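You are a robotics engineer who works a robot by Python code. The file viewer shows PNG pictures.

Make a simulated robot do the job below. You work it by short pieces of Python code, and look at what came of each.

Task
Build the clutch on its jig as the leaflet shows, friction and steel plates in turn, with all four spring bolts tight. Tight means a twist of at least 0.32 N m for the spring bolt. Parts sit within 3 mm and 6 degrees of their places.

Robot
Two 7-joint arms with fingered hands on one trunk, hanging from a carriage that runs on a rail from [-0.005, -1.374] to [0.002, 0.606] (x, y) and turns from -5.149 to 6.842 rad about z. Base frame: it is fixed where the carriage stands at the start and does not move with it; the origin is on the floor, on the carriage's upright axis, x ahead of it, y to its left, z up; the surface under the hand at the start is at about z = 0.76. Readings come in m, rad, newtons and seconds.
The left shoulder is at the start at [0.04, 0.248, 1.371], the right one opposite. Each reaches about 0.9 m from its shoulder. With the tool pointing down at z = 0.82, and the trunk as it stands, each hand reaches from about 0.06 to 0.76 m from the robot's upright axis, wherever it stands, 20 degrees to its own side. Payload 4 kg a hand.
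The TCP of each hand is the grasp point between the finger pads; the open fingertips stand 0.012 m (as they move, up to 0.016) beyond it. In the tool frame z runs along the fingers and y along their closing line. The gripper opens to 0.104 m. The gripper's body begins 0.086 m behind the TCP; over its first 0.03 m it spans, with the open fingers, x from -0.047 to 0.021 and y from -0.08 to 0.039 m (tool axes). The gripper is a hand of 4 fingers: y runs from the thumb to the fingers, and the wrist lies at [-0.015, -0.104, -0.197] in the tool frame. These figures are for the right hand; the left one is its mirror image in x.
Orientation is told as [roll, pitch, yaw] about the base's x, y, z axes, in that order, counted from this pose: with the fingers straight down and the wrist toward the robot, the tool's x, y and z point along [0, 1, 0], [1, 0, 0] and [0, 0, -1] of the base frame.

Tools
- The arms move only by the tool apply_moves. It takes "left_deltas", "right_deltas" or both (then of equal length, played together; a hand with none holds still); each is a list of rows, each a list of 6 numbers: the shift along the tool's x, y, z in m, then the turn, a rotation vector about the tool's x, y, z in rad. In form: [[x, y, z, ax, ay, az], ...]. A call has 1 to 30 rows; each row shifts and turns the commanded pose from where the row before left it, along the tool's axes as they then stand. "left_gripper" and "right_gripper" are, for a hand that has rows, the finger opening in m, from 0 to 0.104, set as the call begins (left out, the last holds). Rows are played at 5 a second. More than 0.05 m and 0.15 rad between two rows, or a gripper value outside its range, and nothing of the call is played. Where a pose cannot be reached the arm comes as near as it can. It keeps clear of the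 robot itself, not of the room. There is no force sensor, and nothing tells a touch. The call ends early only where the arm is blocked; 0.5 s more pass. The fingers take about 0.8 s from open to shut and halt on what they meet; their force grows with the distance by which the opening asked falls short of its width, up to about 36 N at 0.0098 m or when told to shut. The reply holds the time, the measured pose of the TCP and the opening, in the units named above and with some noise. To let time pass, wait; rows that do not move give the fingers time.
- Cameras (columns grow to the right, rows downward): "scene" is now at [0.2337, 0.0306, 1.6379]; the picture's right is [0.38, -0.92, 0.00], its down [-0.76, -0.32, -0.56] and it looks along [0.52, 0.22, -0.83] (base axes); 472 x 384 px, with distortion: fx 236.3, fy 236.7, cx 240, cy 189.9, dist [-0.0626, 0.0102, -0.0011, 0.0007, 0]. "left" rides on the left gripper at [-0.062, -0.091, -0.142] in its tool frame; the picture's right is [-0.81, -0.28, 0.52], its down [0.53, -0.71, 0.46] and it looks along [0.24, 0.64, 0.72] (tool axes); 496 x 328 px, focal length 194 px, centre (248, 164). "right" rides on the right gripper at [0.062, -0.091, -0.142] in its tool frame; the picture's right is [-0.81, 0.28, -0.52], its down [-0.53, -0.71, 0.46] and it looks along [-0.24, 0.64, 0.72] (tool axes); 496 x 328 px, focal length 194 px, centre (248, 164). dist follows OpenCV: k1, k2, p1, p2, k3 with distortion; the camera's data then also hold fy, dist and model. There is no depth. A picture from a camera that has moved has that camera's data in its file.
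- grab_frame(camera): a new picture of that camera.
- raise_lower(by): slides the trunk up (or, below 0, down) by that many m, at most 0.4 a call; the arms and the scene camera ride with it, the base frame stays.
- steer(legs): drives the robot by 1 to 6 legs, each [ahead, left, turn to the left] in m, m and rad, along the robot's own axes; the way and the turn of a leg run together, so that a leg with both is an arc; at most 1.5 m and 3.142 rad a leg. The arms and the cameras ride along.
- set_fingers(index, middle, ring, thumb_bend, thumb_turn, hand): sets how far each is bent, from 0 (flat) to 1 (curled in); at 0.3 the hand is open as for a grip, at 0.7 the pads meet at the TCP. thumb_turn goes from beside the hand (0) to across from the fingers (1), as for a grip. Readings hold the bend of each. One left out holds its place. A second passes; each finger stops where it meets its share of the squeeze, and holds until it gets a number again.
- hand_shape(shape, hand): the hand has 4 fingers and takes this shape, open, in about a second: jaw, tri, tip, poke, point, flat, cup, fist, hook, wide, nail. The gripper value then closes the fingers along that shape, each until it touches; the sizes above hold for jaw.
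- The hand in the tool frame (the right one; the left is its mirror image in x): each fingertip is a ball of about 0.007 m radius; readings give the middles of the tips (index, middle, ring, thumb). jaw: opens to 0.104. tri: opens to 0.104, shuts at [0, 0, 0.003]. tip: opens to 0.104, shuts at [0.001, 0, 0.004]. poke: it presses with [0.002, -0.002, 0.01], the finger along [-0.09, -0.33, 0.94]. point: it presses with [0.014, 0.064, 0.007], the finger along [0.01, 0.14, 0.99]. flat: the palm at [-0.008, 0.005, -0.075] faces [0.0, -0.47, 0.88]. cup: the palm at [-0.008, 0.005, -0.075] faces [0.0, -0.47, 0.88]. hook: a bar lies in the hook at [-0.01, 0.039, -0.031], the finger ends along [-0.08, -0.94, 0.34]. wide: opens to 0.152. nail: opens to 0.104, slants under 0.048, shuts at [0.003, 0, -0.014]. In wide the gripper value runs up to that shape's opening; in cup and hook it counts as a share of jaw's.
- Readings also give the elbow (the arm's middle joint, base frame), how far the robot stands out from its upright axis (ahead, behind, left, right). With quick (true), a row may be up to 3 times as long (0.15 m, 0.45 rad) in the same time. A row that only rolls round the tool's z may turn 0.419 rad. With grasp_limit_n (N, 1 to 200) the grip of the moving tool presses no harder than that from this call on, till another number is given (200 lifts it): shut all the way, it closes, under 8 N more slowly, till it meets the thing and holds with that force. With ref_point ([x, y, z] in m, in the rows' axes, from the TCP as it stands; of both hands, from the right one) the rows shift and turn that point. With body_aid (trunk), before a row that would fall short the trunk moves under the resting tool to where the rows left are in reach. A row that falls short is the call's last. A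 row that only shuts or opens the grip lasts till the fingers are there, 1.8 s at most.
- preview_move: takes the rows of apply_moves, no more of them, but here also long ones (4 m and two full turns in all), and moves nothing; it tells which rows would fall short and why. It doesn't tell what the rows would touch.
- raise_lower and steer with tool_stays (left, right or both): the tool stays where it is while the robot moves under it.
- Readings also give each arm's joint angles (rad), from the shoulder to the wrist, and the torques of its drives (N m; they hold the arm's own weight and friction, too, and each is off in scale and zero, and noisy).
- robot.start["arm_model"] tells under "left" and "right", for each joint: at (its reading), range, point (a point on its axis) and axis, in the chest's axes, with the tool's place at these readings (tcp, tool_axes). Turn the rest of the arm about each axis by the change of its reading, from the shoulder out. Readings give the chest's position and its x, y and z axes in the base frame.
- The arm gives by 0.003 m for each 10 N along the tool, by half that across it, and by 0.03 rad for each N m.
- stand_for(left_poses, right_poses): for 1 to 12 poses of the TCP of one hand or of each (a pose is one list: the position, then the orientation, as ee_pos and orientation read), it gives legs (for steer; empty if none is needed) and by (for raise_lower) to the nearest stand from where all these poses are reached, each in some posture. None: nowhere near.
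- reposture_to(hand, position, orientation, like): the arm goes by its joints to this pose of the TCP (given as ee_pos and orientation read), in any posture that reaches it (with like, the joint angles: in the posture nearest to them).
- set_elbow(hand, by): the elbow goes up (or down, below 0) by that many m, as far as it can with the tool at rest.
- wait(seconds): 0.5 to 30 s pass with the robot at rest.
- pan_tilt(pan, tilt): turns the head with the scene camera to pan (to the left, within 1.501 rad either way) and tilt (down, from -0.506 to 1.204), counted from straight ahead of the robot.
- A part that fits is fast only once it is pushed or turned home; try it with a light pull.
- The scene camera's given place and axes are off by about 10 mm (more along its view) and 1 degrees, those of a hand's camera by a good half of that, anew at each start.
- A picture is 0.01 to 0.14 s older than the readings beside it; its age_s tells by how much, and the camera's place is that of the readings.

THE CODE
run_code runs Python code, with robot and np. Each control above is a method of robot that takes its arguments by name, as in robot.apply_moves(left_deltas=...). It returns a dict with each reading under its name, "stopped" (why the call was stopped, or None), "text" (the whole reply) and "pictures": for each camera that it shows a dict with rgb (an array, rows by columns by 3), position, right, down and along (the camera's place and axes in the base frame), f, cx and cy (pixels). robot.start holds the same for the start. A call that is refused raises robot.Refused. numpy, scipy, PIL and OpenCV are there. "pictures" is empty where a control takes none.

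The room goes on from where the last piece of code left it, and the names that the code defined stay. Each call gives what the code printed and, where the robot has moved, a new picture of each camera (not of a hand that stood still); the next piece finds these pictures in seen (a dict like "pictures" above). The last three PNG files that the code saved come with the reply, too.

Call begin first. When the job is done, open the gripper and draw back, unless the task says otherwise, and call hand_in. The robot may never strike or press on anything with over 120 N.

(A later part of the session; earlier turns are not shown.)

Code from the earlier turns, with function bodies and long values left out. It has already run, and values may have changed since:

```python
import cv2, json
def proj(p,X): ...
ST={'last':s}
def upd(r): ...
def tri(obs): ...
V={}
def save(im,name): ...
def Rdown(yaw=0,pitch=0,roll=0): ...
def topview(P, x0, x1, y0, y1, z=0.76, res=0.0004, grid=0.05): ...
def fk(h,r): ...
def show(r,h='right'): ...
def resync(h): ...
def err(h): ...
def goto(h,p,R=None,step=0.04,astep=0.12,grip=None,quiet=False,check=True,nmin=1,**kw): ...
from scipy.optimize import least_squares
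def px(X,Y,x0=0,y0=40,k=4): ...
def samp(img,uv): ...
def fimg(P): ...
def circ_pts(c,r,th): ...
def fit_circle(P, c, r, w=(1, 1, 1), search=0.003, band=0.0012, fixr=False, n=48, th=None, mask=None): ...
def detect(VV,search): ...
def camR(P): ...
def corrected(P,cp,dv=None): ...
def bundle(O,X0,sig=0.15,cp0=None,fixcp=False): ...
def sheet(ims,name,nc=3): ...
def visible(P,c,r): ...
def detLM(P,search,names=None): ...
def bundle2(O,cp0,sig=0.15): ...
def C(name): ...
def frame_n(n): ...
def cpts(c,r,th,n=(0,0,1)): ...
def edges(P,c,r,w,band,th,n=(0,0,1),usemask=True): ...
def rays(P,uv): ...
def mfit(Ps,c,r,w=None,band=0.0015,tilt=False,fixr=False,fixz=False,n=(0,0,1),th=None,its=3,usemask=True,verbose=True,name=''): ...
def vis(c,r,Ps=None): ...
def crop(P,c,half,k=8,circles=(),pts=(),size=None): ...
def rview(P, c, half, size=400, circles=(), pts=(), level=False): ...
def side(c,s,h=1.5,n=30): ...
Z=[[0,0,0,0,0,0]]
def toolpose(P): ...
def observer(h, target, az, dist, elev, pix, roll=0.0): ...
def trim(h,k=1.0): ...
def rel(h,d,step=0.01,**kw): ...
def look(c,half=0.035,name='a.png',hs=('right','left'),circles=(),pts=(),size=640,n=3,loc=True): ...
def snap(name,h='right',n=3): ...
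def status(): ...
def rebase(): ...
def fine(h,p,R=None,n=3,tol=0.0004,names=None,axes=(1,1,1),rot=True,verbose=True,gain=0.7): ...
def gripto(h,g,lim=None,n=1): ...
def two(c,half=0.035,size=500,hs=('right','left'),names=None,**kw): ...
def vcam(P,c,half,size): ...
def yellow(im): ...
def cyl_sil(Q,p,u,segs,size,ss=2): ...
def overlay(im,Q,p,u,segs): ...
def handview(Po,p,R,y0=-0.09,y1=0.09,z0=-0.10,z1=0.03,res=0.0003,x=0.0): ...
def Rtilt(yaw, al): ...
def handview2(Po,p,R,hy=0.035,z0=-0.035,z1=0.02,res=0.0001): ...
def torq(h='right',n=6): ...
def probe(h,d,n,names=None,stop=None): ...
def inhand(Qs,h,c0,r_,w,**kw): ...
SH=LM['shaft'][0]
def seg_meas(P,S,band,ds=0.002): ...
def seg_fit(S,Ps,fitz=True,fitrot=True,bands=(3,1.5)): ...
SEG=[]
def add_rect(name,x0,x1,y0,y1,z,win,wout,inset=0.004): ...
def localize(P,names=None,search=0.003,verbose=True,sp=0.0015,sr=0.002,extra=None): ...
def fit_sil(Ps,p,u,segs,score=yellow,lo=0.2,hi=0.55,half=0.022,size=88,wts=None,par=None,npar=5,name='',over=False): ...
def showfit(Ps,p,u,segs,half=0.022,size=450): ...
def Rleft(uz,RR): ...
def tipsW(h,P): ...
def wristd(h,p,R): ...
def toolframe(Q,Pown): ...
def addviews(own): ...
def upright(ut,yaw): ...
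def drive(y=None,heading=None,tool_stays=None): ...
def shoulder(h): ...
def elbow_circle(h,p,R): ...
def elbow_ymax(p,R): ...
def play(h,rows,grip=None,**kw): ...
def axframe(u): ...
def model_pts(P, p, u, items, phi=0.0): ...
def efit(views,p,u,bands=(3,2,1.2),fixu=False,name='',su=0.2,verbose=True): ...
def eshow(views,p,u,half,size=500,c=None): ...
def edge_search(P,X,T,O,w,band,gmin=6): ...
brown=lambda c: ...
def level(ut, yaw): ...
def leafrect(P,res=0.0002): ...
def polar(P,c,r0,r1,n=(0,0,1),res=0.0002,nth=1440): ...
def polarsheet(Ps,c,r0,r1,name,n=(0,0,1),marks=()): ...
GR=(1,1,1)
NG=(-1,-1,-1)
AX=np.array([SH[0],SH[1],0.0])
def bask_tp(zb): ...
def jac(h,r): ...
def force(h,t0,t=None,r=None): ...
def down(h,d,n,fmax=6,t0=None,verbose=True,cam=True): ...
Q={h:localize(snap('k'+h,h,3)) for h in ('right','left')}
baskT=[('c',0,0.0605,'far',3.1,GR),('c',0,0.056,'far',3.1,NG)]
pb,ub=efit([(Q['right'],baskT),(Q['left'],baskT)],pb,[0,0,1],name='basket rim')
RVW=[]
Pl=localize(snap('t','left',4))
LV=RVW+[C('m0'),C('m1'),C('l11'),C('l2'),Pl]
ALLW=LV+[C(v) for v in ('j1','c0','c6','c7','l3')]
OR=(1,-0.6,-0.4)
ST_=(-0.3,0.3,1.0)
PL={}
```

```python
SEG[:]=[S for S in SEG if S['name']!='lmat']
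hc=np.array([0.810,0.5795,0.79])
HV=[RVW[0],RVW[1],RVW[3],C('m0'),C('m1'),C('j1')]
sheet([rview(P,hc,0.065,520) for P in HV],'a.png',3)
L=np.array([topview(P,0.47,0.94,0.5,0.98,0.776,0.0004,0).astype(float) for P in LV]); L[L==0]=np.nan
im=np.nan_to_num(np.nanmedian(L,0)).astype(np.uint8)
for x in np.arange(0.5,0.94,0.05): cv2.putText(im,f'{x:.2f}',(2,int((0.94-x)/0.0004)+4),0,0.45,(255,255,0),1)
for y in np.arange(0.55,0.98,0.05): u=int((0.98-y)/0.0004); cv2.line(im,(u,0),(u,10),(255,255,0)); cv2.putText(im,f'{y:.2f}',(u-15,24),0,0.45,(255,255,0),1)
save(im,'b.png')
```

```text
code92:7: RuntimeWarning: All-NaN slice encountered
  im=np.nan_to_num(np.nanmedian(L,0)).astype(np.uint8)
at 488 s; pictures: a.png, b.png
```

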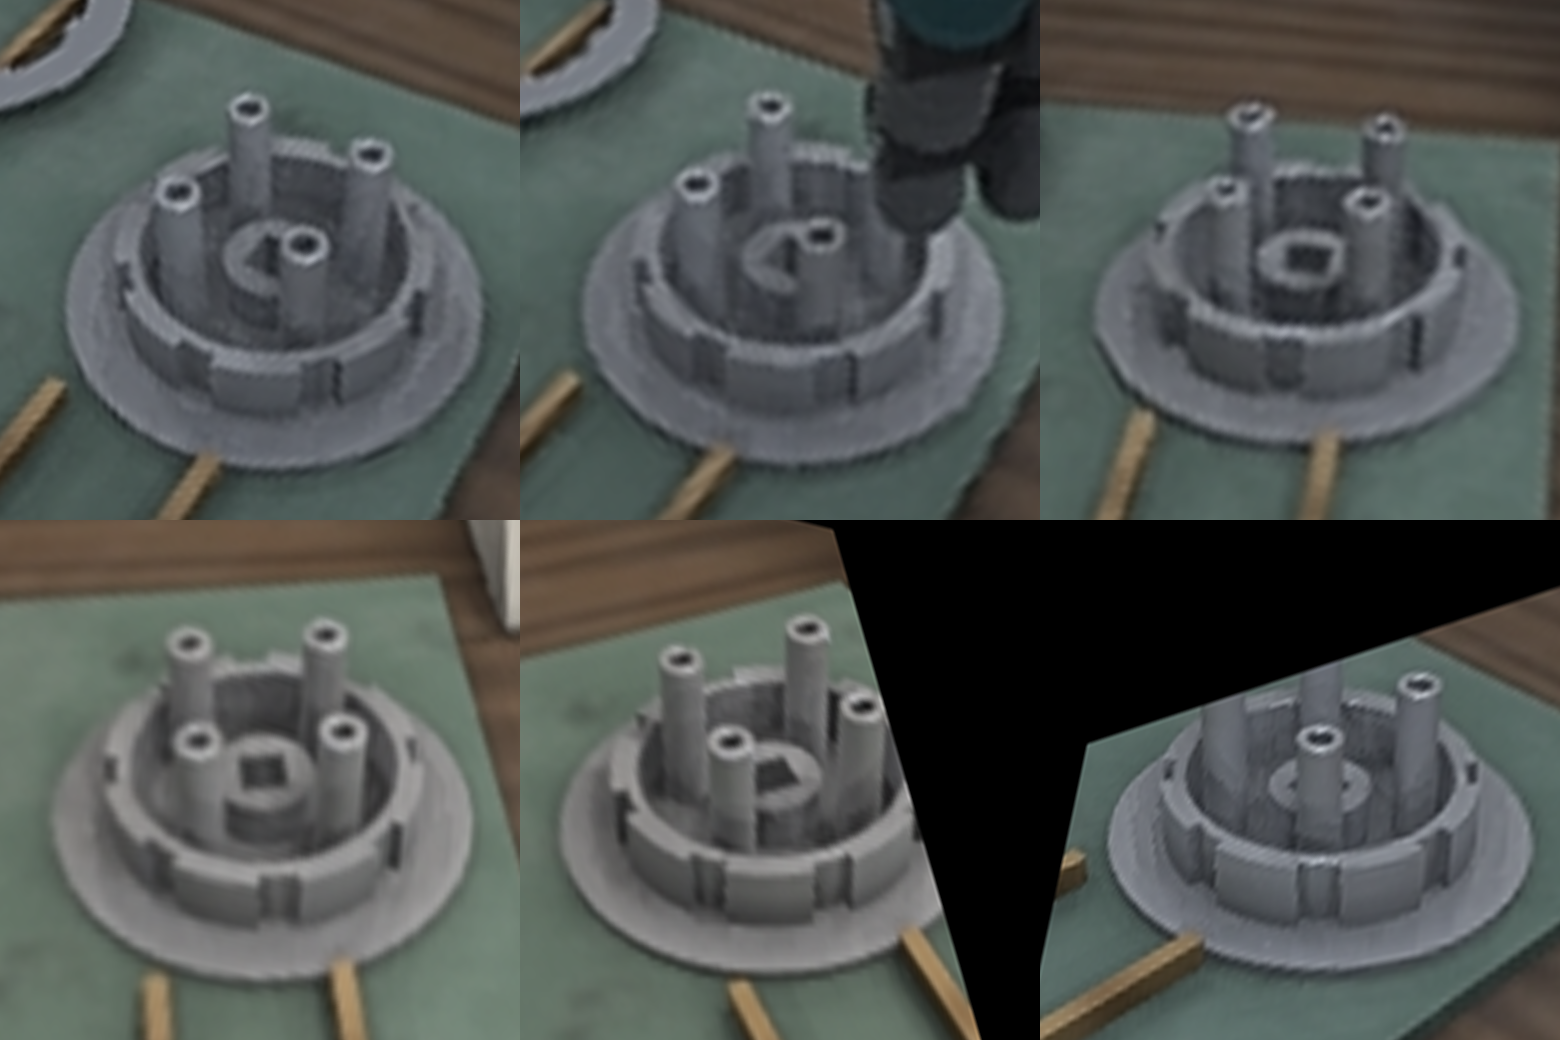

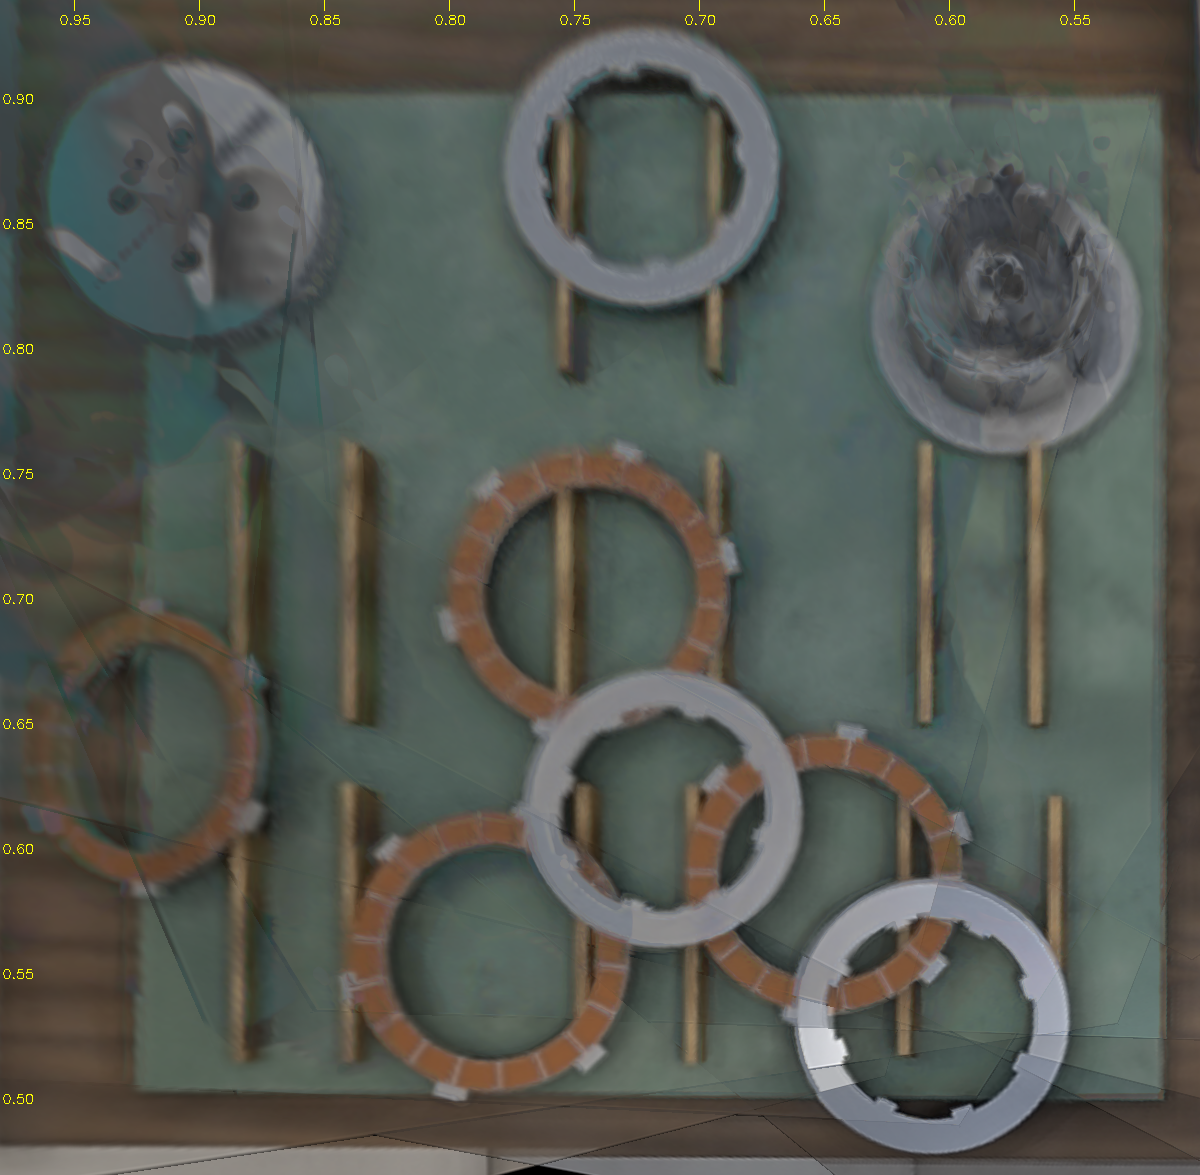

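```python
def click(P,c,half,size,X,Y): return (vcam(P,c,half,size),X,Y)
posts={}
pk={'FR':[(0,303,244),(1,821-520,235),(2,1369-1040,203),(3,343,732-520),(4,861-520,705-520),(5,1320-1040,738-520)],
    'FL':[(0,177,191),(1,696-520,183),(2,1226-1040,190),(3,198,740-520),(4,731-520,741-520)],
    'BL':[(0,249,107),(1,769-520,105),(2,1250-1040,117),(3,189,643-520),(4,681-520,659-520)],
    'BR':[(0,371,154),(2,1384-1040,129),(3,325,635-520),(4,806-520,628-520),(5,1419-1040,684-520)]}
for n,L in pk.items():
    X,e=tri([click(HV[i],hc,0.065,520,a,b) for i,a,b in L]); x=mfit(HV,X,0.0028,(-1,-1,-1),band=0.001,name='post hole '+n); posts[n]=x[:3]
    mfit(HV,X,0.0055,(1,1,1),band=0.001,name='   outer',th=side(X,'far'))
HC=np.mean(list(posts.values()),0); print(HC,[ (np.degrees(np.arctan2(*(v-HC)[1::-1])).round(1),np.linalg.norm((v-HC)[:2]).round(4)) for v in posts.values()])
c=np.array([HC[0],HC[1],0.790]); x=mfit(HV,c,0.034,(-1,-1,-1),band=0.003,name='drum inner top',th=side(c,'near',1.5,60))
c=np.array([HC[0],HC[1],0.771]); mfit(HV,c,0.054,(1,-0.3,1),band=0.003,name='flange',th=side(c,'near',2.2,90))
sheet([topview(P,HC[0]-0.045,HC[0]+0.045,HC[1]-0.045,HC[1]+0.045,x[2],0.00018,0)[:500,:500] for P in HV],'a.png',3)
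sticks=[(0.609,0.651,0.763),(0.565,0.650,0.762),(0.558,0.56,0.621),(0.618,0.518,0.62),(0.703,0.515,0.625),(0.746,0.515,0.625),(0.839,0.516,0.626),(0.883,0.516,0.60),(0.883,0.69,0.763),(0.838,0.651,0.763),(0.754,0.66,0.745),(0.694,0.72,0.759),(0.754,0.791,0.89),(0.694,0.79,0.89)]
STK=[]
for y,x0,x1 in sticks:
    for sg in (1,-1):
        S=dict(name='stick',A=np.array([x0+0.004,y+sg*0.003,0.776]),B=np.array([x1-0.004,y+sg*0.003,0.776]),n=np.array([0,sg,0.]),w=(1,-0.5,-0.5),mode='in',ds=0.004)
        f=seg_fit(S,ALLW,fitz=False); STK.append((S,f)); print(y,sg,f,S['A'][1].round(4),S['B'][1].round(4))
```

```text
post hole FR c [0.7985 0.5616 0.816 ] r 0.003 tilt [0. 0.] views 6 pts 298 inl 0.81 rms 0.2
   outer c [0.799  0.5616 0.8169] r 0.005 tilt [0. 0.] views 6 pts 124 inl 0.8 rms 0.18
post hole FL c [0.7997 0.5961 0.8157] r 0.0026 tilt [0. 0.] views 5 pts 232 inl 0.79 rms 0.18
   outer c [0.7997 0.5959 0.8166] r 0.005 tilt [0. 0.] views 5 pts 117 inl 0.78 rms 0.21
post hole BL c [0.8333 0.5958 0.8162] r 0.0024 tilt [0. 0.] views 5 pts 223 inl 0.8 rms 0.19
   outer c [0.8334 0.5961 0.8167] r 0.0051 tilt [0. 0.] views 5 pts 79 inl 0.85 rms 0.2
post hole BR c [0.8327 0.5614 0.8158] r 0.0029 tilt [0. 0.] views 5 pts 203 inl 0.8 rms 0.2
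   outer c [0.8337 0.5618 0.8159] r 0.0051 tilt [0. 0.] views 5 pts 96 inl 0.79 rms 0.19
[0.81605421 0.57873202 0.81592245] [(np.float64(-135.6), np.float64(0.0245)), (np.float64(133.3), np.float64(0.0239)), (np.float64(44.8), np.float64(0.0242)), (np.float64(-46.1), np.float64(0.024))]
drum inner top c [0.8164 0.5787 0.7902] r 0.0343 tilt [0. 0.] views 6 pts 275 inl 0.77 rms 0.22
flange c [0.8161 0.5786 0.7721] r 0.0544 tilt [0. 0.] views 6 pts 394 inl 0.8 rms 0.21
0.609 1 (9, 220, 0.19) 0.6128 0.6128
0.609 -1 (2, 55, 0.17) 0.608 0.6076
0.565 1 (11, 265, 0.12) 0.569 0.5688
0.565 -1 (2, 55, 0.22) 0.5627 0.5625
0.558 1 (9, 83, 0.13) 0.5613 0.561
0.558 -1 (2, 29, 0.28) 0.555 0.5549
0.618 1 (7, 74, 0.18) 0.6213 0.6209
0.618 -1 (2, 22, 0.12) 0.6161 0.6159
0.703 1 (9, 144, 0.2) 0.7067 0.7059
0.703 -1 None 0.7 0.7
0.746 1 (9, 99, 0.25) 0.7506 0.7503
0.746 -1 None 0.743 0.743
0.839 1 (7, 98, 0.23) 0.844 0.8428
0.839 -1 None 0.836 0.836
0.883 1 (3, 53, 0.16) 0.888 0.8883
0.883 -1 None 0.88 0.88
0.883 1 (6, 86, 0.22) 0.8867 0.8866
0.883 -1 None 0.88 0.88
0.838 1 (8, 189, 0.25) 0.843 0.8428
0.838 -1 None 0.835 0.835
0.754 1 (9, 165, 0.22) 0.7579 0.7579
0.754 -1 None 0.751 0.751
0.694 1 (8, 35, 0.25) 0.6968 0.6982
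0.694 -1 (1, 10, 0.05) 0.6925 0.6922
0.754 1 (10, 151, 0.29) 0.7576 0.7578
0.754 -1 None 0.751 0.751
0.694 1 (9, 156, 0.27) 0.698 0.6977
0.694 -1 (1, 22, 0.11) 0.6921 0.691
at 488 s; pictures: a.png
```

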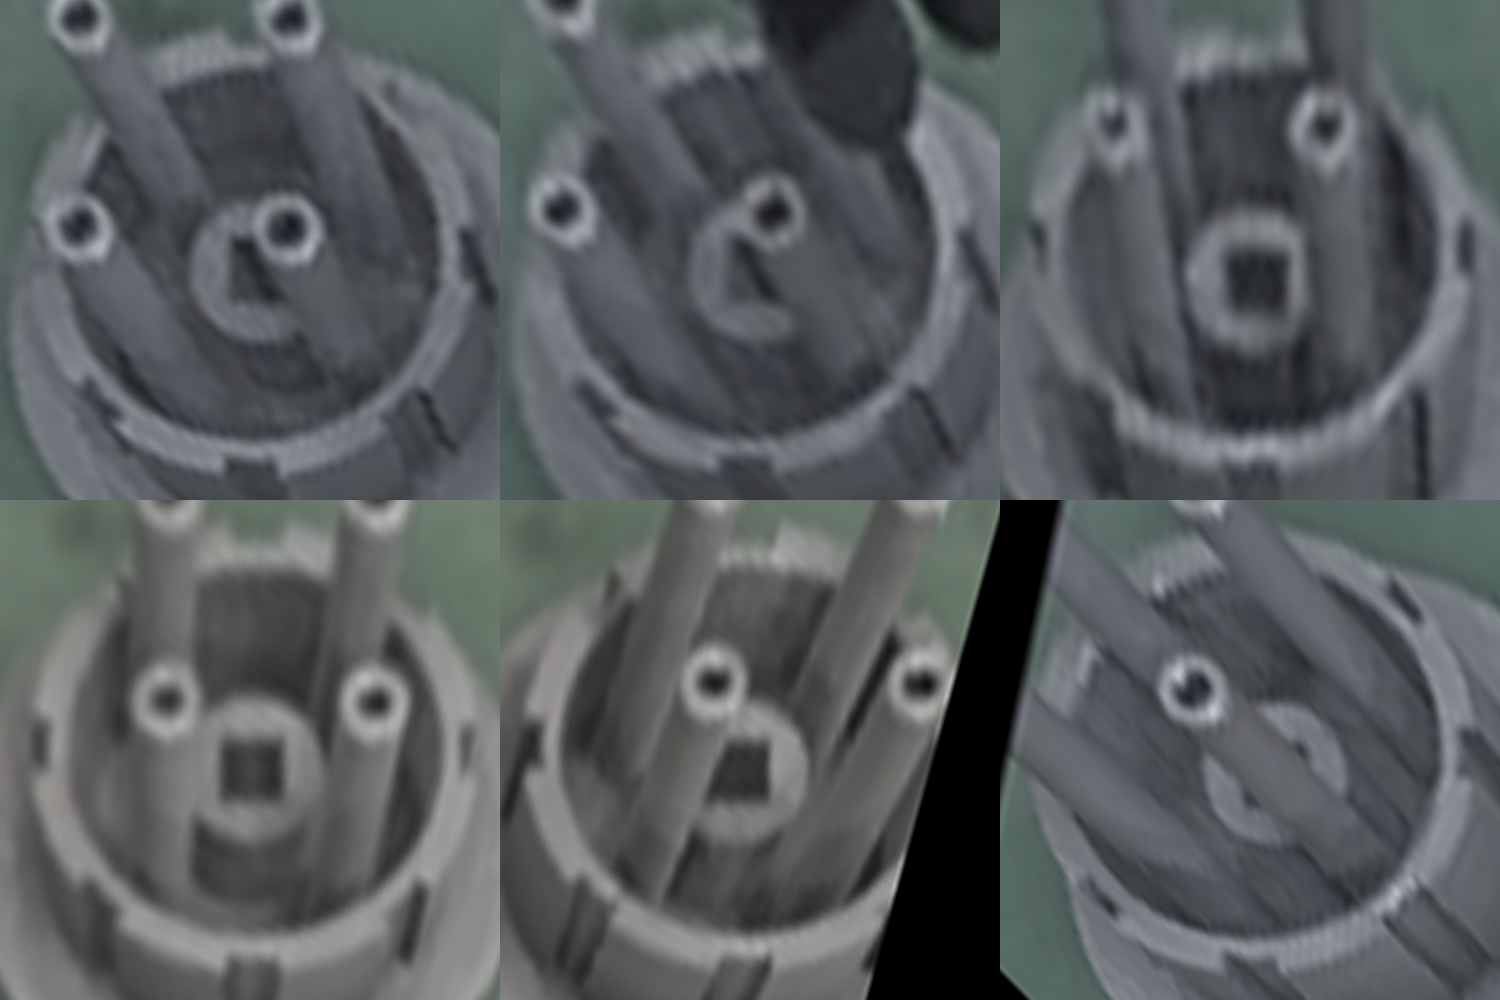

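```python
SEG+=[S for S,f in STK if f and f[0]>=6 and f[2]<0.3]
for mode,w in (('in',(-1,1,0)),('out',(0.3,0.7,0.3))):
    SEG.append(dict(name='lmat',A=np.array([0.507,0.5158,0.7678]),B=np.array([0.895,0.5143,0.7678]),n=np.array([0,-1,0.]),w=w,mode=mode,ds=0.005))
HC=np.array([0.8162,0.5787,0.8163]); hyaw=np.radians(-0.9)
goto('right',[0.58,0.22,0.96],Rdown(0.3))
goto('left',[0.66,0.66,0.96],Rdown(-0.3))
drive(heading=-0.45,tool_stays='left')
upd(robot.hand_shape(shape='tri',hand='left')); play('left',Z,grip=0.075,grasp_limit_n=200)
R=Rdown(hyaw-np.pi/4); 
# fingers' V on the far post: ball centres 8.6 mm beyond it, thumb 12.7 mm before the near one
tp=HC+[0,0,-0.009]-R@np.array([0,-0.002,0.004])
goto('left',tp+[0,0,0.07],R); trim('left',0.7); status()
goto('left',tp+[0,0,0.03],R,step=0.012)
def postfit(Ps,c,yaw,u=(0,0,1),band=0.0015,verbose=True):
    out=[]
    for k in range(4):
        a=yaw+np.pi/4+k*np.pi/2; X=np.array(c)+0.024*np.array([np.cos(a),np.sin(a),0]); L=[]
        for P in Ps:
            f=fit_circle(P,X,0.0028,(-1,-1,-1),search=band,band=0.001)
            if f and f['frac']>0.8 and f['rms']<0.3 and f['g']>4 and abs(f['r']-0.0028)<0.0006: L.append((P,f['uv']))
        out.append(L)
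    def model(x): return [x[:3]+0.024*np.array([np.cos(x[3]+np.pi/4+k*np.pi/2),np.sin(x[3]+np.pi/4+k*np.pi/2),0]) for k in range(4)]
    def res(x): return np.concatenate([proj(P,X)[0]-uv for X,L in zip(model(x),out) for P,uv in L]+[[(x[2]-c[2])/0.004]])
    so=least_squares(res,np.array([*c,yaw]),loss='soft_l1',f_scale=0.3,x_scale=[0.001,0.001,0.001,0.02])
    if verbose: print('posts',[len(L) for L in out],so.x[:3].round(4),'yaw deg',np.degrees(so.x[3]).round(2),'res',np.abs(so.fun).max().round(2))
    return so.x[:3],so.x[3]
P=fine('left',tp+[0,0,0.03],R,n=2); c2,y2=postfit([C(P)],HC,hyaw,band=0.003)
save(rview(C(P),HC,0.07,700,pts=[HC+0.024*np.array([np.cos(hyaw+np.pi/4+k*np.pi/2),np.sin(hyaw+np.pi/4+k*np.pi/2),0]) for k in range(4)]),'a.png')
```

```text
t=490.3 right [0.5825, 0.2184, 0.9587] [0.0, -0.001, 0.305] gap 0.1013 err mm [ 2.5 -1.6 -1.3] mrad [ 0. -1.  5.]
t=492.8 left [0.6586, 0.6623, 0.9607] [0.003, 0.002, -0.301] gap 0.0 err mm [-1.4  2.3  0.7] mrad [ 3.  1. -1.]
t=497.0 left: [0.6583, 0.6613, 0.9605] [-0.005, -0.006, -0.301] gap 0.0 | right: [0.4376, -0.0139, 0.9597] [-0.003, 0.0, -0.151] gap 0.1013 stopped: None
robot [0.0013, 0.4167, -0.451] chest [0.0022, 0.4153, 1.1171] out [0.659, 0.094, 0.584, 0.533] elbows [0.3175, 0.8171, 0.9249] [0.0385, -0.1023, 0.9849] stopped None
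t=501.9 left [0.8175, 0.5786, 0.8829] [0.0, 0.005, -0.802] gap 0.0748 err mm [-0.1  1.3  1.6] mrad [ 4.  3. -1.]
robot [0.0013, 0.4167, -0.451] chest [0.0023, 0.4152, 1.1171] out [0.736, 0.094, 0.606, 0.533] elbows [0.423, 0.7169, 0.9759] [0.0385, -0.1023, 0.9849] stopped None
t=503.1 left [0.8189, 0.5765, 0.8395] [0.003, 0.0, -0.802] gap 0.0748 err mm [ 1.3 -0.8 -1.8] mrad [ 2. -2. -1.]
fine left [ 0.8  2.3 -0.3] [-6.  4. -1.] lm6 -> [ 0.8  1.2 -0.4] [ 1.  6. -2.] lm6 -> [-0.3  0.2  0.5] [ 3. -2. -2.] lm6
posts [0, 1, 1, 1] [0.8161 0.5784 0.8161] yaw deg -0.53 res 0.05
at 505 s; pictures: scene, right, left, a.png
```

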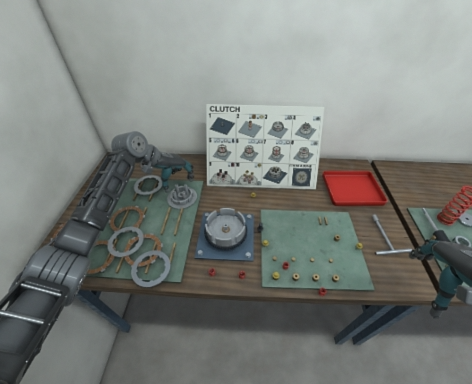

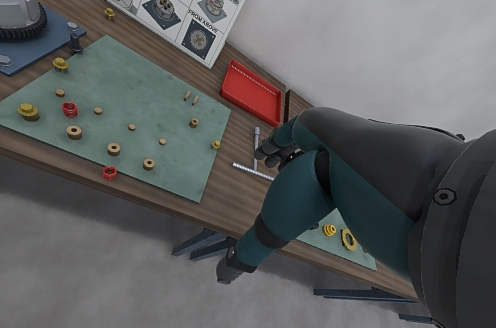

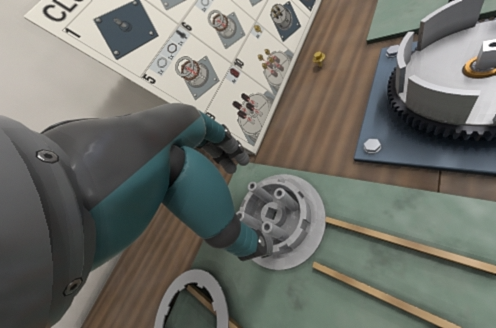

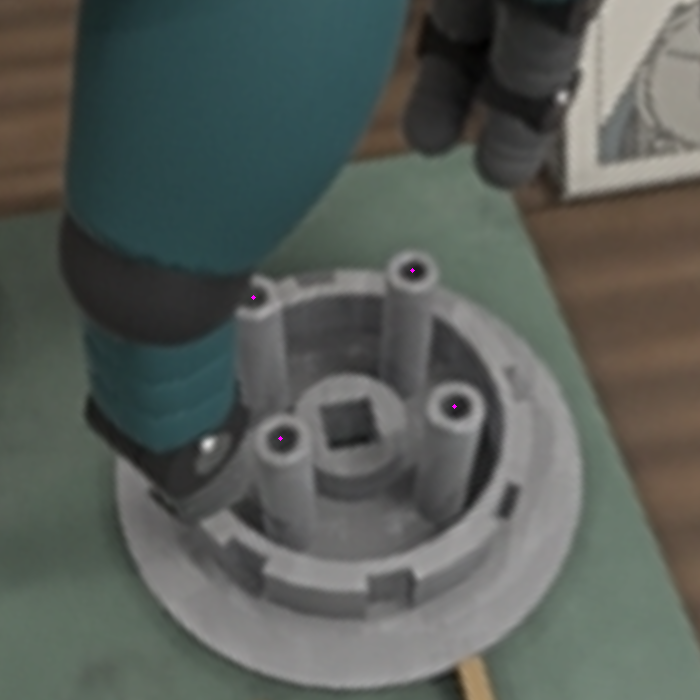

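```python
rel('left',[0,0,-0.03],0.006); P=fine('left',tp,R,n=3)
ims=[rview(C(P),HC,0.06,500)]
gripto('left',0.0,8,n=6); ims.append(rview(localize(snap('t','left',2),verbose=False),HC,0.06,500))
t0=np.array(ST['last']['left_joint torques'])
rel('left',[0,0,0.008],0.002); upd(robot.wait(seconds=2)); print(ST['last']['left_finger_gap'],ST['last']['left_fingertips'],force('left',t0))
P=localize(snap('kleft','left',3),verbose=False); ims.append(rview(P,HC+[0,0,0.008],0.06,500)); sheet(ims,'a.png',3)
postfit([P],HC+[0,0,0.008],hyaw,band=0.003);
```

```text
t=506.5 left [0.8191, 0.5781, 0.8093] [-0.005, -0.002, -0.801] gap 0.0748 err mm [ 0.3 -1.6 -1.5] mrad [-2. -4.  2.]
fine left [-0.5  0.3  0.3] [ 2. -3. -1.] lm6 -> [-0.5  0.2  0.9] [ 3. -4. -1.] lm6 -> [ 0.6 -0.6  0.3] [ 2. -4. -2.] lm6 -> [ 0.5 -0.  -0.5] [ 2. -4. -2.] lm6
t=510.6 grip left 0.0 -> gap 0.0466 tips [[-0.0086, 0.0288, 0.0039], [0.0091, 0.0292, 0.0044], [0.0251, -0.0047, -0.066], [-0.0002, -0.0342, 0.0035]]
t=511.9 left [0.8188, 0.5788, 0.8181] [-0.009, -0.003, -0.802] gap 0.0464 err mm [ 0.3 -0.9 -1.7] mrad [-5. -2.  1.]
0.0464 [[-0.0086, 0.0288, 0.0039], [0.0091, 0.0292, 0.0044], [0.0251, -0.0047, -0.066], [-0.0002, -0.0342, 0.0035]] [ 0.52718853 -0.36113477 -2.19859583]
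posts [0, 1, 1, 1] [0.818  0.5779 0.8228] yaw deg -1.33 res 0.38
at 514 s; pictures: scene, left, a.png
```

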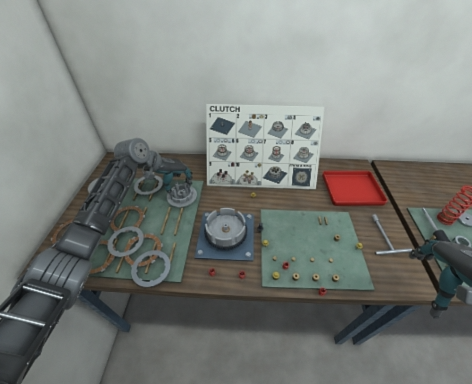

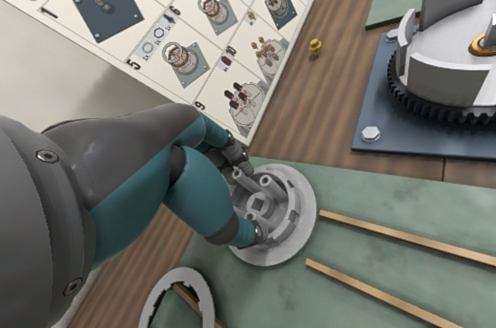

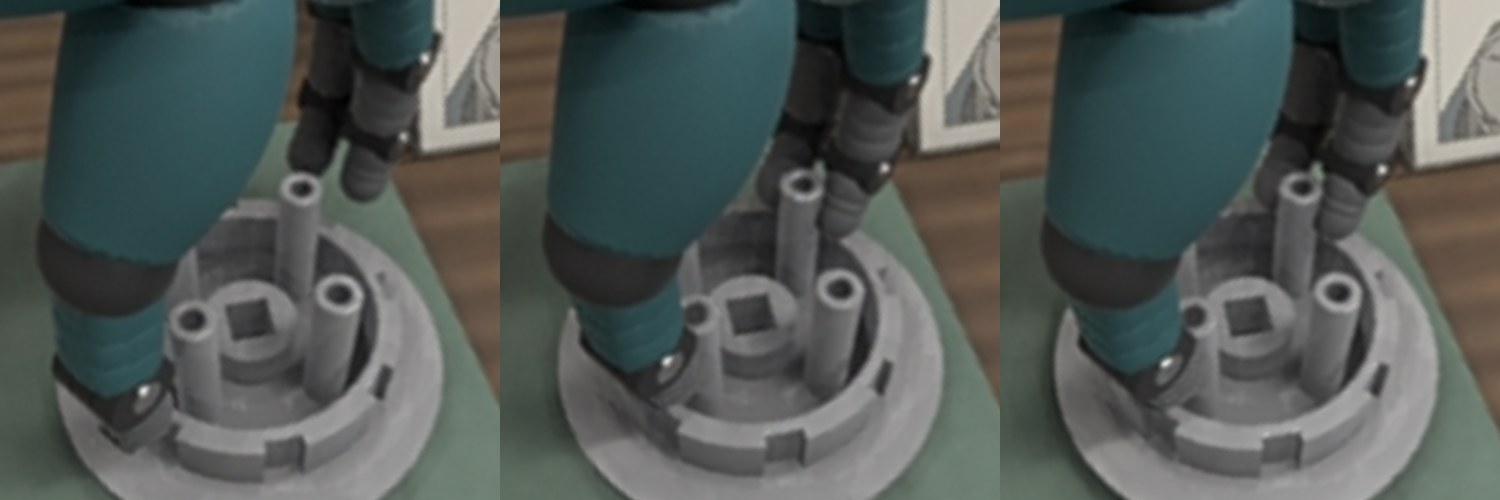

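```python
rel('left',[0,0,0.075],0.012)
goto('left',[0.72,0.50,0.893],None,step=0.015)
drive(heading=-0.1,tool_stays='left')
upd(robot.hand_shape(shape='fist',hand='right'))
pR,RRo=observer('right',[0.665,0.40,0.83],-1.85,0.25,0.45,(96,140),-0.65); print(pR,wristd('right',pR,RRo)); OBR=(pR,RRo)
goto('right',pR+[-0.04,-0.04,0.05],RRo); goto('right',pR,RRo); status()
R=Rdown(np.radians(-45)); goto('left',[SH[0],SH[1],0.885],R,step=0.012); trim('left',0.7)
Q={h:localize(snap('k'+h,h,3)) for h in ('right','left')}; p,Rr=toolpose(V['kleft'])
# origin: plane of the post tops
hubL=[('c',-0.0443,0.0544,'near',2.0,None),('c',-0.0261,0.0343,'near',1.5,NG)]
hubR=[('c',-0.0443,0.0544,'far',3.1,None),('c',-0.0261,0.0343,'near',1.5,NG)]
vw=[(Q['left'],hubL),(Q['right'],hubR)]
pb,ub=efit(vw,p+Rr@[0,-0.002,-0.004],[0,0,1],name='hub'); c2,y2=postfit(list(Q.values()),pb,0.0,band=0.002)
sheet(eshow(vw,pb,ub,0.07,700,c=pb-[0,0,0.035]),'a.png',2)
```

```text
t=515.8 left [0.8176, 0.5795, 0.8924] [-0.008, -0.002, -0.799] gap 0.0464 err mm [-0.9 -0.2 -2.4] mrad [-4. -2.  4.]
t=518.2 left [0.722, 0.4993, 0.8908] [-0.006, -0.002, -0.799] gap 0.0459 err mm [ 2.  -0.7 -2.2] mrad [-3. -3.  4.]
t=521.7 left: [0.7206, 0.5032, 0.8918] [-0.002, 0.001, -0.798] gap 0.0461 | right: [0.5601, 0.1644, 0.9588] [-0.002, 0.0, 0.203] gap 0.1013 stopped: None
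robot [0.0034, 0.4149, -0.093] chest [0.002, 0.4152, 1.1171] out [0.769, 0.094, 0.396, 0.534] elbows [0.3498, 0.7038, 0.966] [0.2152, -0.0593, 0.9859] stopped None
[0.75174571 0.27864538 0.90419573] 0.6329066573712218
t=526.3 right [0.7107, 0.2384, 0.9546] [-0.26, -0.696, 1.149] gap 0.096 err mm [-1.  -0.2  0.4] mrad [1. 0. 1.]
t=527.2 right [0.7497, 0.2794, 0.9062] [-0.26, -0.696, 1.148] gap 0.096 err mm [-2.   0.8  2. ] mrad [ 1.  0. -0.]
robot [0.0034, 0.4149, -0.093] chest [0.0018, 0.4149, 1.1171] out [0.784, 0.094, 0.395, 0.384] elbows [0.3485, 0.7063, 0.9639] [0.2861, 0.0762, 0.9505] stopped None
t=529.8 left [0.6642, 0.4026, 0.8846] [-0.004, 0.001, -0.787] gap 0.0453 err mm [-1.  -1.  -0.4] mrad [-2.  4. -2.]
loc right [] 22 dv [-0.6  0.7 -0.5  0.9 -0.4 -3.2] sd [0.34 0.17 0.33 0.7  0.98 1.22] med res 0.42
loc left ['hold2', 'hold3', 'hold4', 'peg1', 'peg2', 'peg3'] 28 dv [ 0.1 -0.7 -0.6  1.  -0.9  0.5] sd [0.09 0.08 0.1  0.46 0.73 0.22] med res 0.24
hub p [0.6642 0.4023 0.8885] u [-0.008 -0.015  1.   ] n 315 inl 0.77
posts [0, 1, 1, 1] [0.6645 0.4016 0.8874] yaw deg -1.46 res 0.42
at 530 s; pictures: scene, right, left, a.png
```

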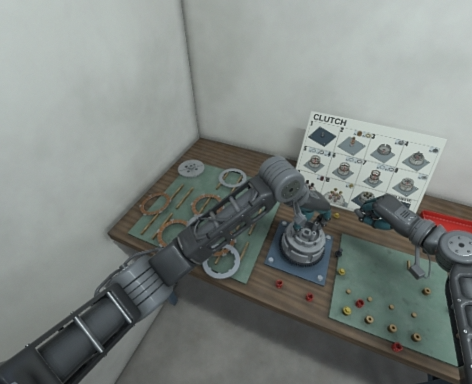

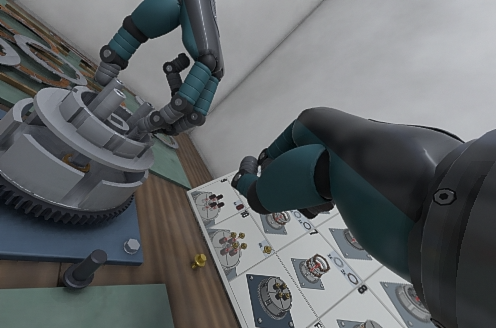

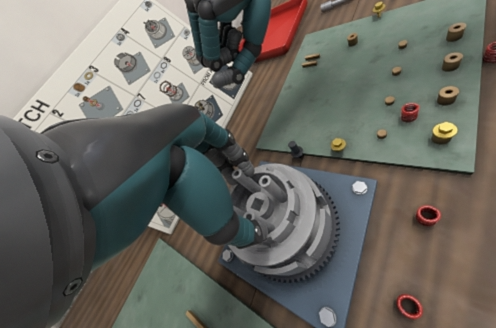

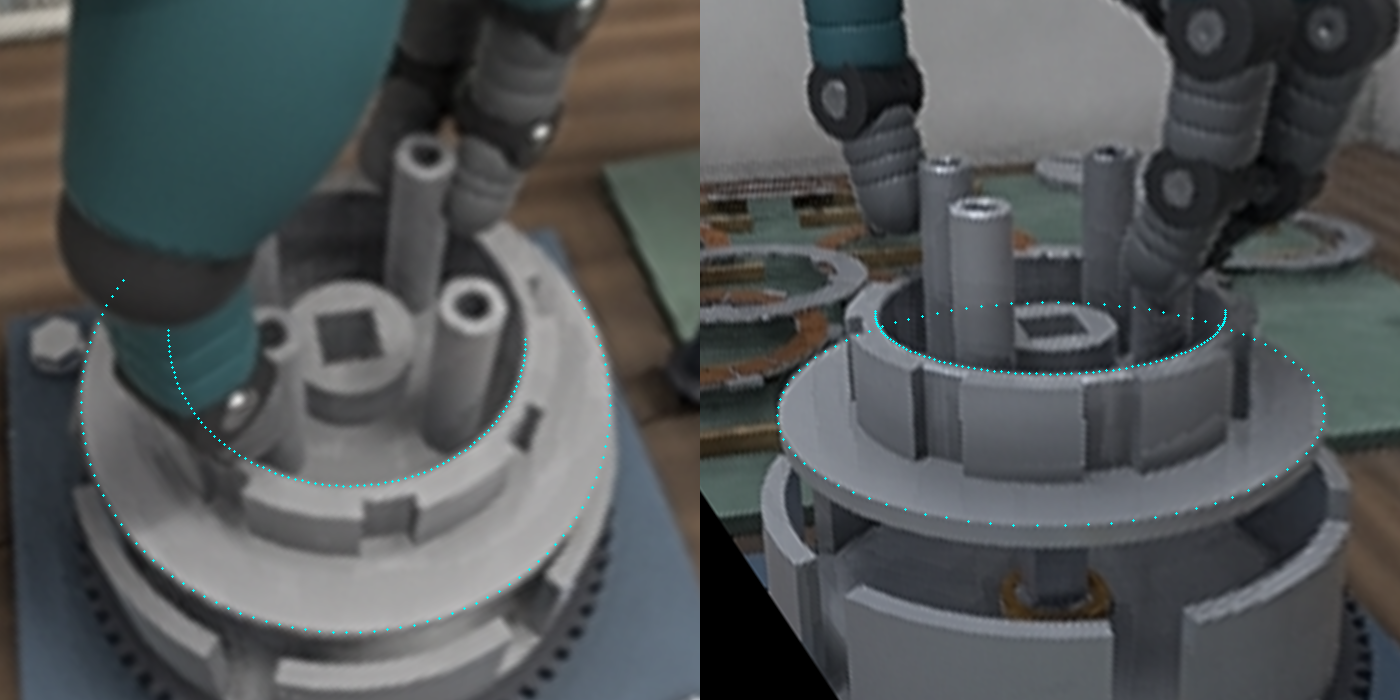

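```python
ct=Rr.T@(pb-p); ut=Rr.T@ub
R=level(ut,np.radians(-45+1.2+0.1))
def hub_tp(zb): return AX+[0,0,zb+0.0485]-R@ct
goto('left',hub_tp(0.831),R,step=0.005,astep=0.02); fine('left',hub_tp(0.829),R,n=3,tol=0.0003)
rel('left',[0,0,-0.0105],0.002); fine('left',hub_tp(0.8183),R,n=3,tol=0.0003)
Q={h:localize(snap('k'+h,h,3),verbose=False) for h in ('right','left')}; p,Rr=toolpose(V['kleft'])
hubL=[('c',-0.0261,0.0343,'near',1.5,NG),('c',-0.0261,0.0395,'near',1.5,GR)]; hubR=[('c',-0.0261,0.0343,'near',1.5,NG),('c',-0.0261,0.0395,'near',1.5,GR),('c',-0.0443,0.0544,'far',2.0,None)]
vw=[(Q['left'],hubL),(Q['right'],hubR)]
pb,ub=efit(vw,p+Rr@ct,Rr@ut,name='hub',bands=(1.5,1.2)); c2,y2=postfit(list(Q.values()),pb,0.0,band=0.002); print('bottom',(pb-0.0485*ub-AX)*1000,ST['last']['left_finger_gap'])
sheet(eshow(vw,pb,ub,0.07,700,c=pb-[0,0,0.035]),'a.png',2)
```

```text
t=530.7 left [0.6651, 0.4035, 0.8756] [-0.017, -0.007, -0.767] gap 0.0453 err mm [0.9 0.7 0.4] mrad [ 1. -4. -4.]
fine left [ 0.2  1.3 -2.4] [-0.  4.  3.] lm15 -> [ 0.4  1.3 -1.2] [0. 4. 3.] lm16 -> [ 0.2 -0.1  0.4] [-1.  3.  3.] lm15 -> [-0.1 -0.5  0.3] [-1.  4.  3.] lm16
t=533.5 left [0.6647, 0.4036, 0.8627] [-0.017, -0.007, -0.767] gap 0.0453 err mm [-0.1 -0.9  0.2] mrad [ 1. -4. -4.]
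fine left [ 0.1  0.3 -1.1] [-1.  4.  4.] lm16 -> [-0.  -0.2  0.2] [0. 4. 3.] lm15
hub p [0.665  0.4034 0.867 ] u [-0.015 -0.015  1.   ] n 299 inl 0.67
posts [0, 1, 1, 1] [0.6654 0.4031 0.8658] yaw deg -0.29 res 0.39
bottom [  0.52022478   0.5513836  818.52195009] 0.0453
at 534 s; pictures: scene, left, a.png
```

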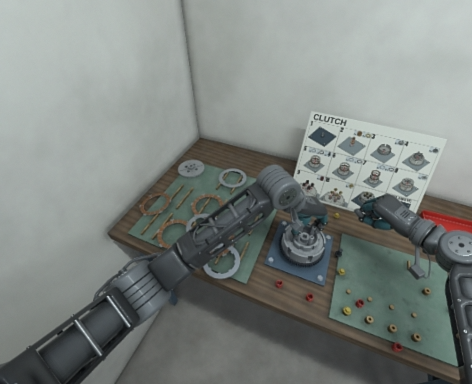

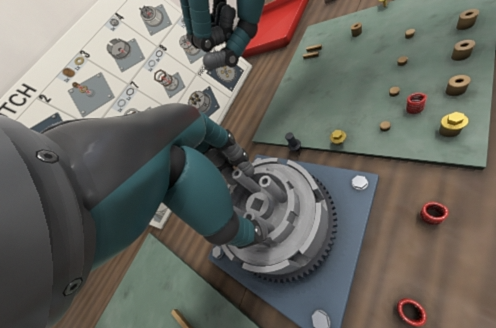

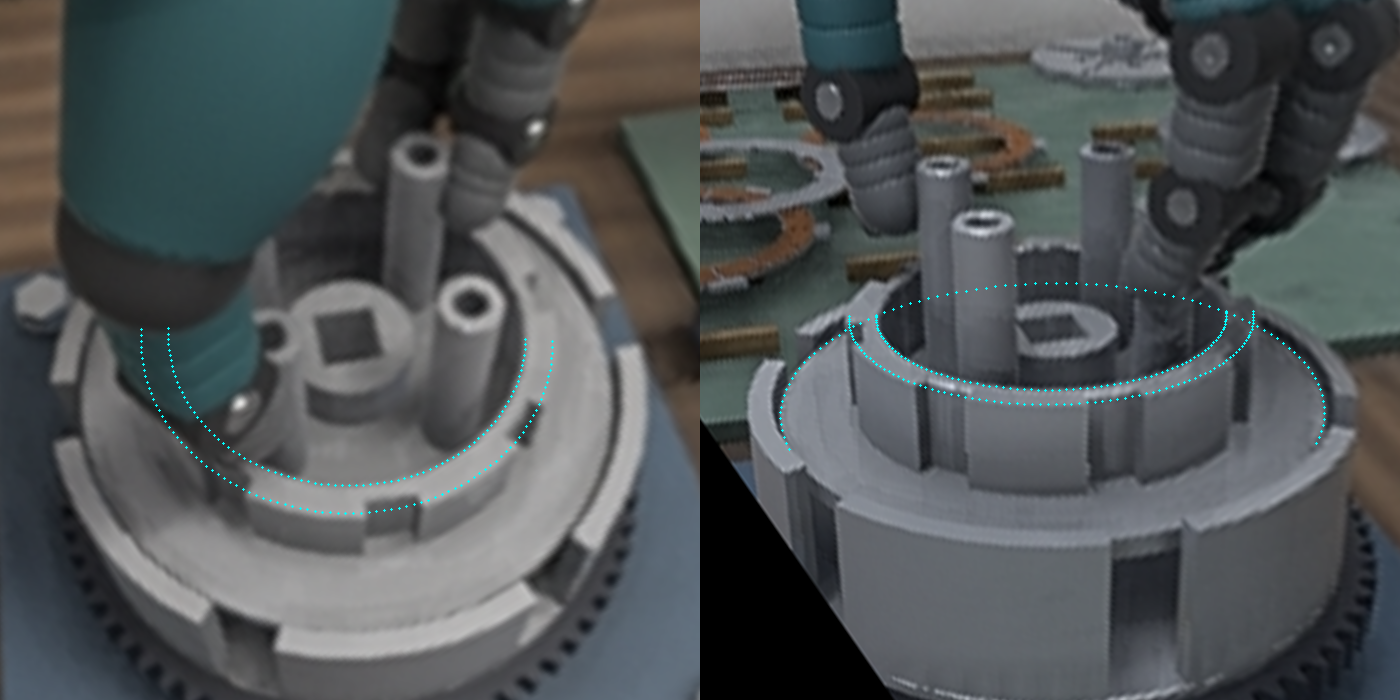

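```python
rel('left',[-0.0002,-0.0002,0],quiet=True)
ok,t0=down('left',[0,0,-0.001],8,fmax=3.5)
def hubcheck(name='a.png'):
    Q={h:localize(snap('k'+h,h,3),verbose=False) for h in ('right','left')}; p,Rr=toolpose(V['kleft'])
    vw=[(Q['left'],hubL),(Q['right'],hubR[:2])]
    pb,ub=efit(vw,p+Rr@ct,Rr@ut,name='hub',bands=(3,1.5,1.2)); print('bottom',(pb-0.0485*ub-AX)*1000,'in hand',(Rr.T@(pb-p)*1000).round(1),(ct*1000).round(1),ST['last']['left_finger_gap'])
    sheet(eshow(vw,pb,ub,0.07,600,c=pb-[0,0,0.035]),name,2); return pb,ub
hubcheck();
```

```text
cmd z 0.8607 at [0.6638 0.4028 0.8616] F [-0. -0. -0.]
  cmd z 0.8597 at [0.6636 0.4028 0.8605] F [-0.  -0.1 -0.3]
  cmd z 0.8587 at [0.6632 0.4028 0.8596] F [ 0.1 -0.1 -0.2]
  cmd z 0.8577 at [0.6641 0.4026 0.8584] F [ 0.2 -0.1 -0.2]
  cmd z 0.8567 at [0.6638 0.4022 0.8578] F [-0.  -0.2 -0.1]
  cmd z 0.8557 at [0.6642 0.4024 0.857 ] F [ 0.   0.2 -0.2]
  cmd z 0.8547 at [0.6641 0.4024 0.8559] F [-0.1 -0.  -0.1]
  cmd z 0.8537 at [0.6639 0.4024 0.855 ] F [-0.2 -0.1 -0.1]
hub p [0.6652 0.4038 0.8583] u [-0.     0.012  1.   ] n 225 inl 0.6
bottom [  0.04204405  -0.40095127 809.77262161] in hand [ 1.9  0.1 -3.2] [ 1.2  0.2 -4.3] 0.0455
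at 538 s; pictures: scene, left, a.png
```

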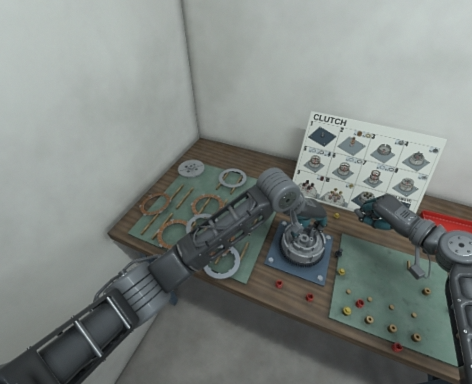

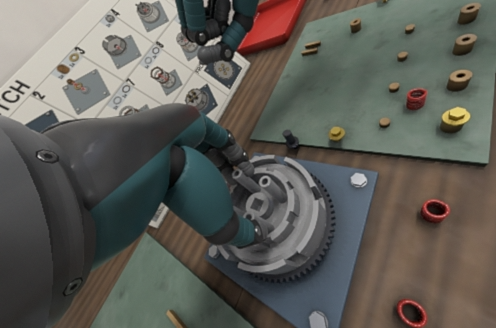

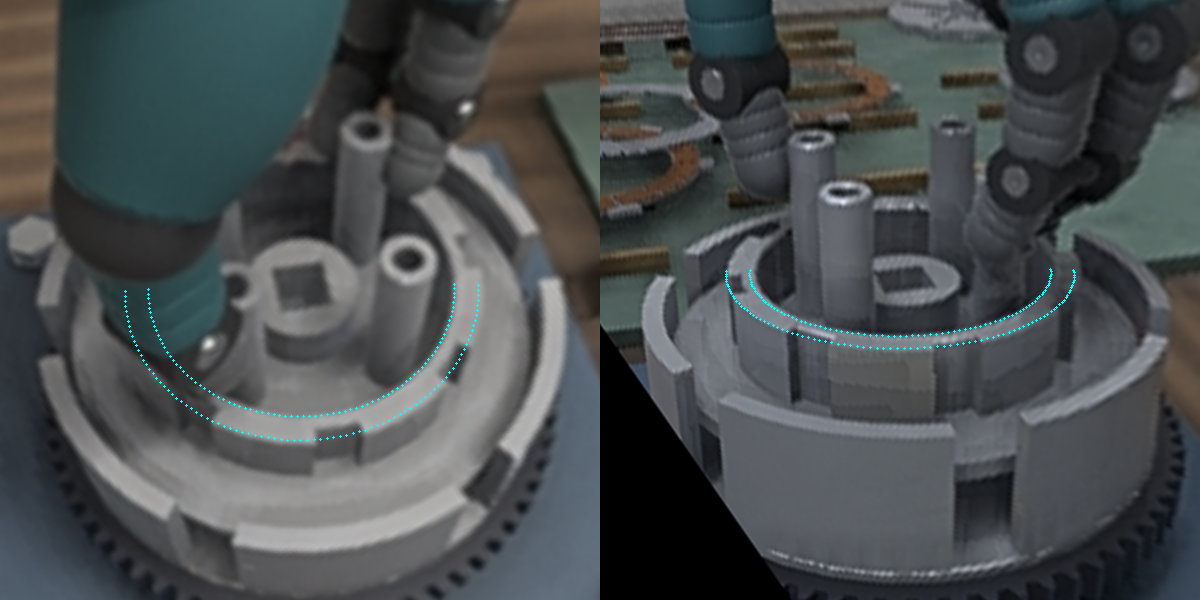

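```python
import inspect
status()
```

```text
robot [0.0034, 0.4149, -0.093] chest [0.002, 0.4153, 1.1171] out [0.784, 0.094, 0.376, 0.385] elbows [0.3308, 0.683, 0.933] [0.2841, 0.0736, 0.9486] stopped None
at 538 s; pictures: none, as the robot has not moved
```

```python
ok,t0=down('left',[0,0,-0.0015],8,fmax=5,t0=None)
pb,ub=hubcheck()
```

```text
cmd z 0.8522 at [0.6642 0.4028 0.8528] F [-0. -0. -0.]
  cmd z 0.8507 at [0.6637 0.4027 0.8518] F [ 0.4 -0.2 -0.6]
  cmd z 0.8492 at [0.6636 0.4027 0.8503] F [-0.2  0.5  0.6]
  cmd z 0.8477 at [0.6634 0.4028 0.8485] F [0.1 0.3 0.3]
  cmd z 0.8462 at [0.6636 0.4023 0.8472] F [-0.4  0.9  0. ]
  cmd z 0.8447 at [0.6636 0.4023 0.8458] F [-0.   0.8  0.4]
  cmd z 0.8432 at [0.6636 0.4024 0.8449] F [0.2 0.6 0.2]
  cmd z 0.8417 at [0.6636 0.4025 0.8431] F [-0.1  1.   1.4]
hub p [0.6644 0.4032 0.8473] u [-0.026 -0.016  1.   ] n 233 inl 0.68
bottom [  0.50663756   0.33679811 798.79207819] in hand [ 1.   0.2 -4.2] [ 1.2  0.2 -4.3] 0.0428
at 542 s; pictures: scene, left, a.png
```

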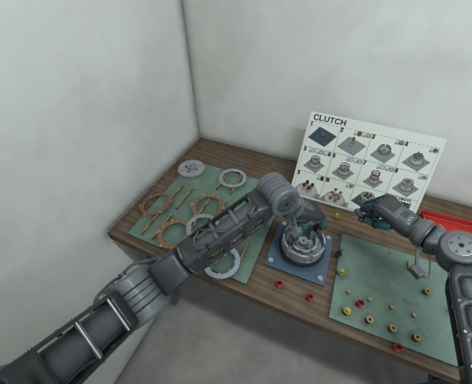

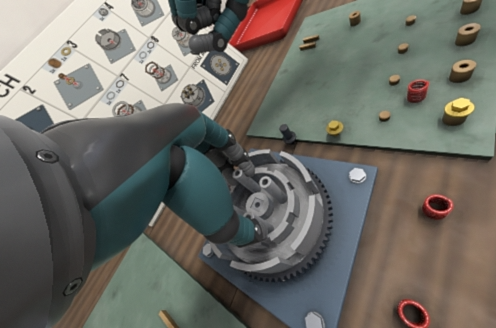

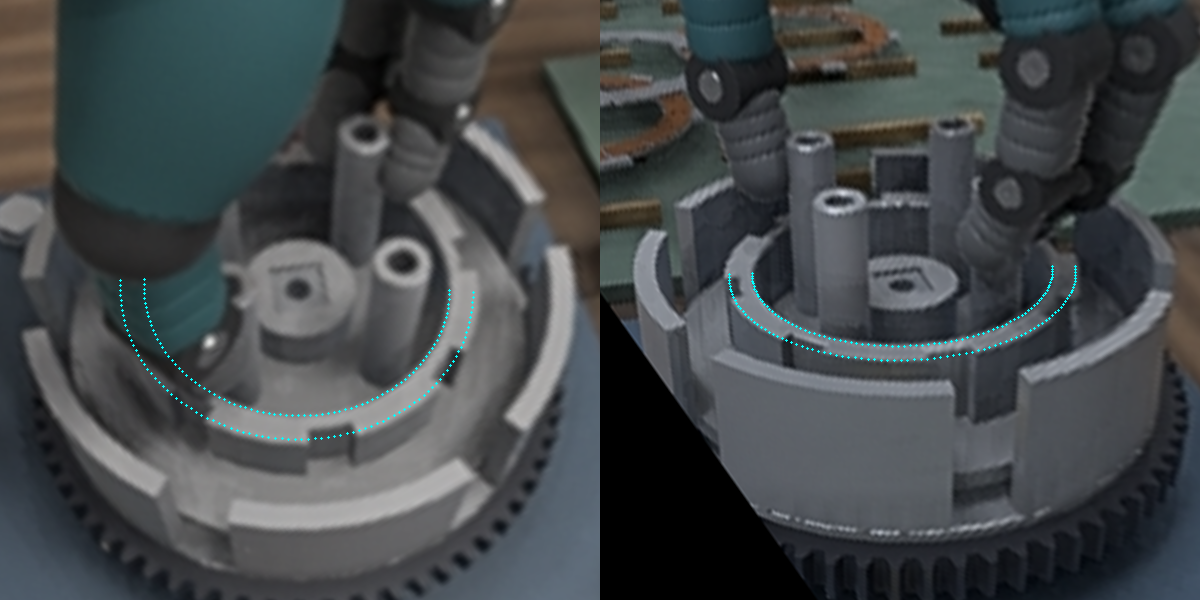

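```python
ok,t0=down('left',[0,0,-0.001],5,fmax=5,t0=t0)
pb,ub=hubcheck()
```

```text
cmd z 0.8407 at [0.6636 0.4025 0.8427] F [0.2 0.8 0.8]
  cmd z 0.8397 at [0.6638 0.4025 0.8413] F [0.9 0.2 1.5]
  cmd z 0.8387 at [0.6641 0.4026 0.841 ] F [0.4 0.4 3. ]
  cmd z 0.8377 at [0.6639 0.4025 0.8409] F [0.8 1.  4.9]
  cmd z 0.8367 at [0.664  0.4023 0.8406] F [0.5 1.3 5.2]
  contact
hub p [0.6647 0.403  0.8462] u [-0.022 -0.029  0.999] n 232 inl 0.65
bottom [  0.51141184   0.75498556 797.7045947 ] in hand [ 0.8  0.1 -5.6] [ 1.2  0.2 -4.3] 0.0428
at 544 s; pictures: scene, a.png
```

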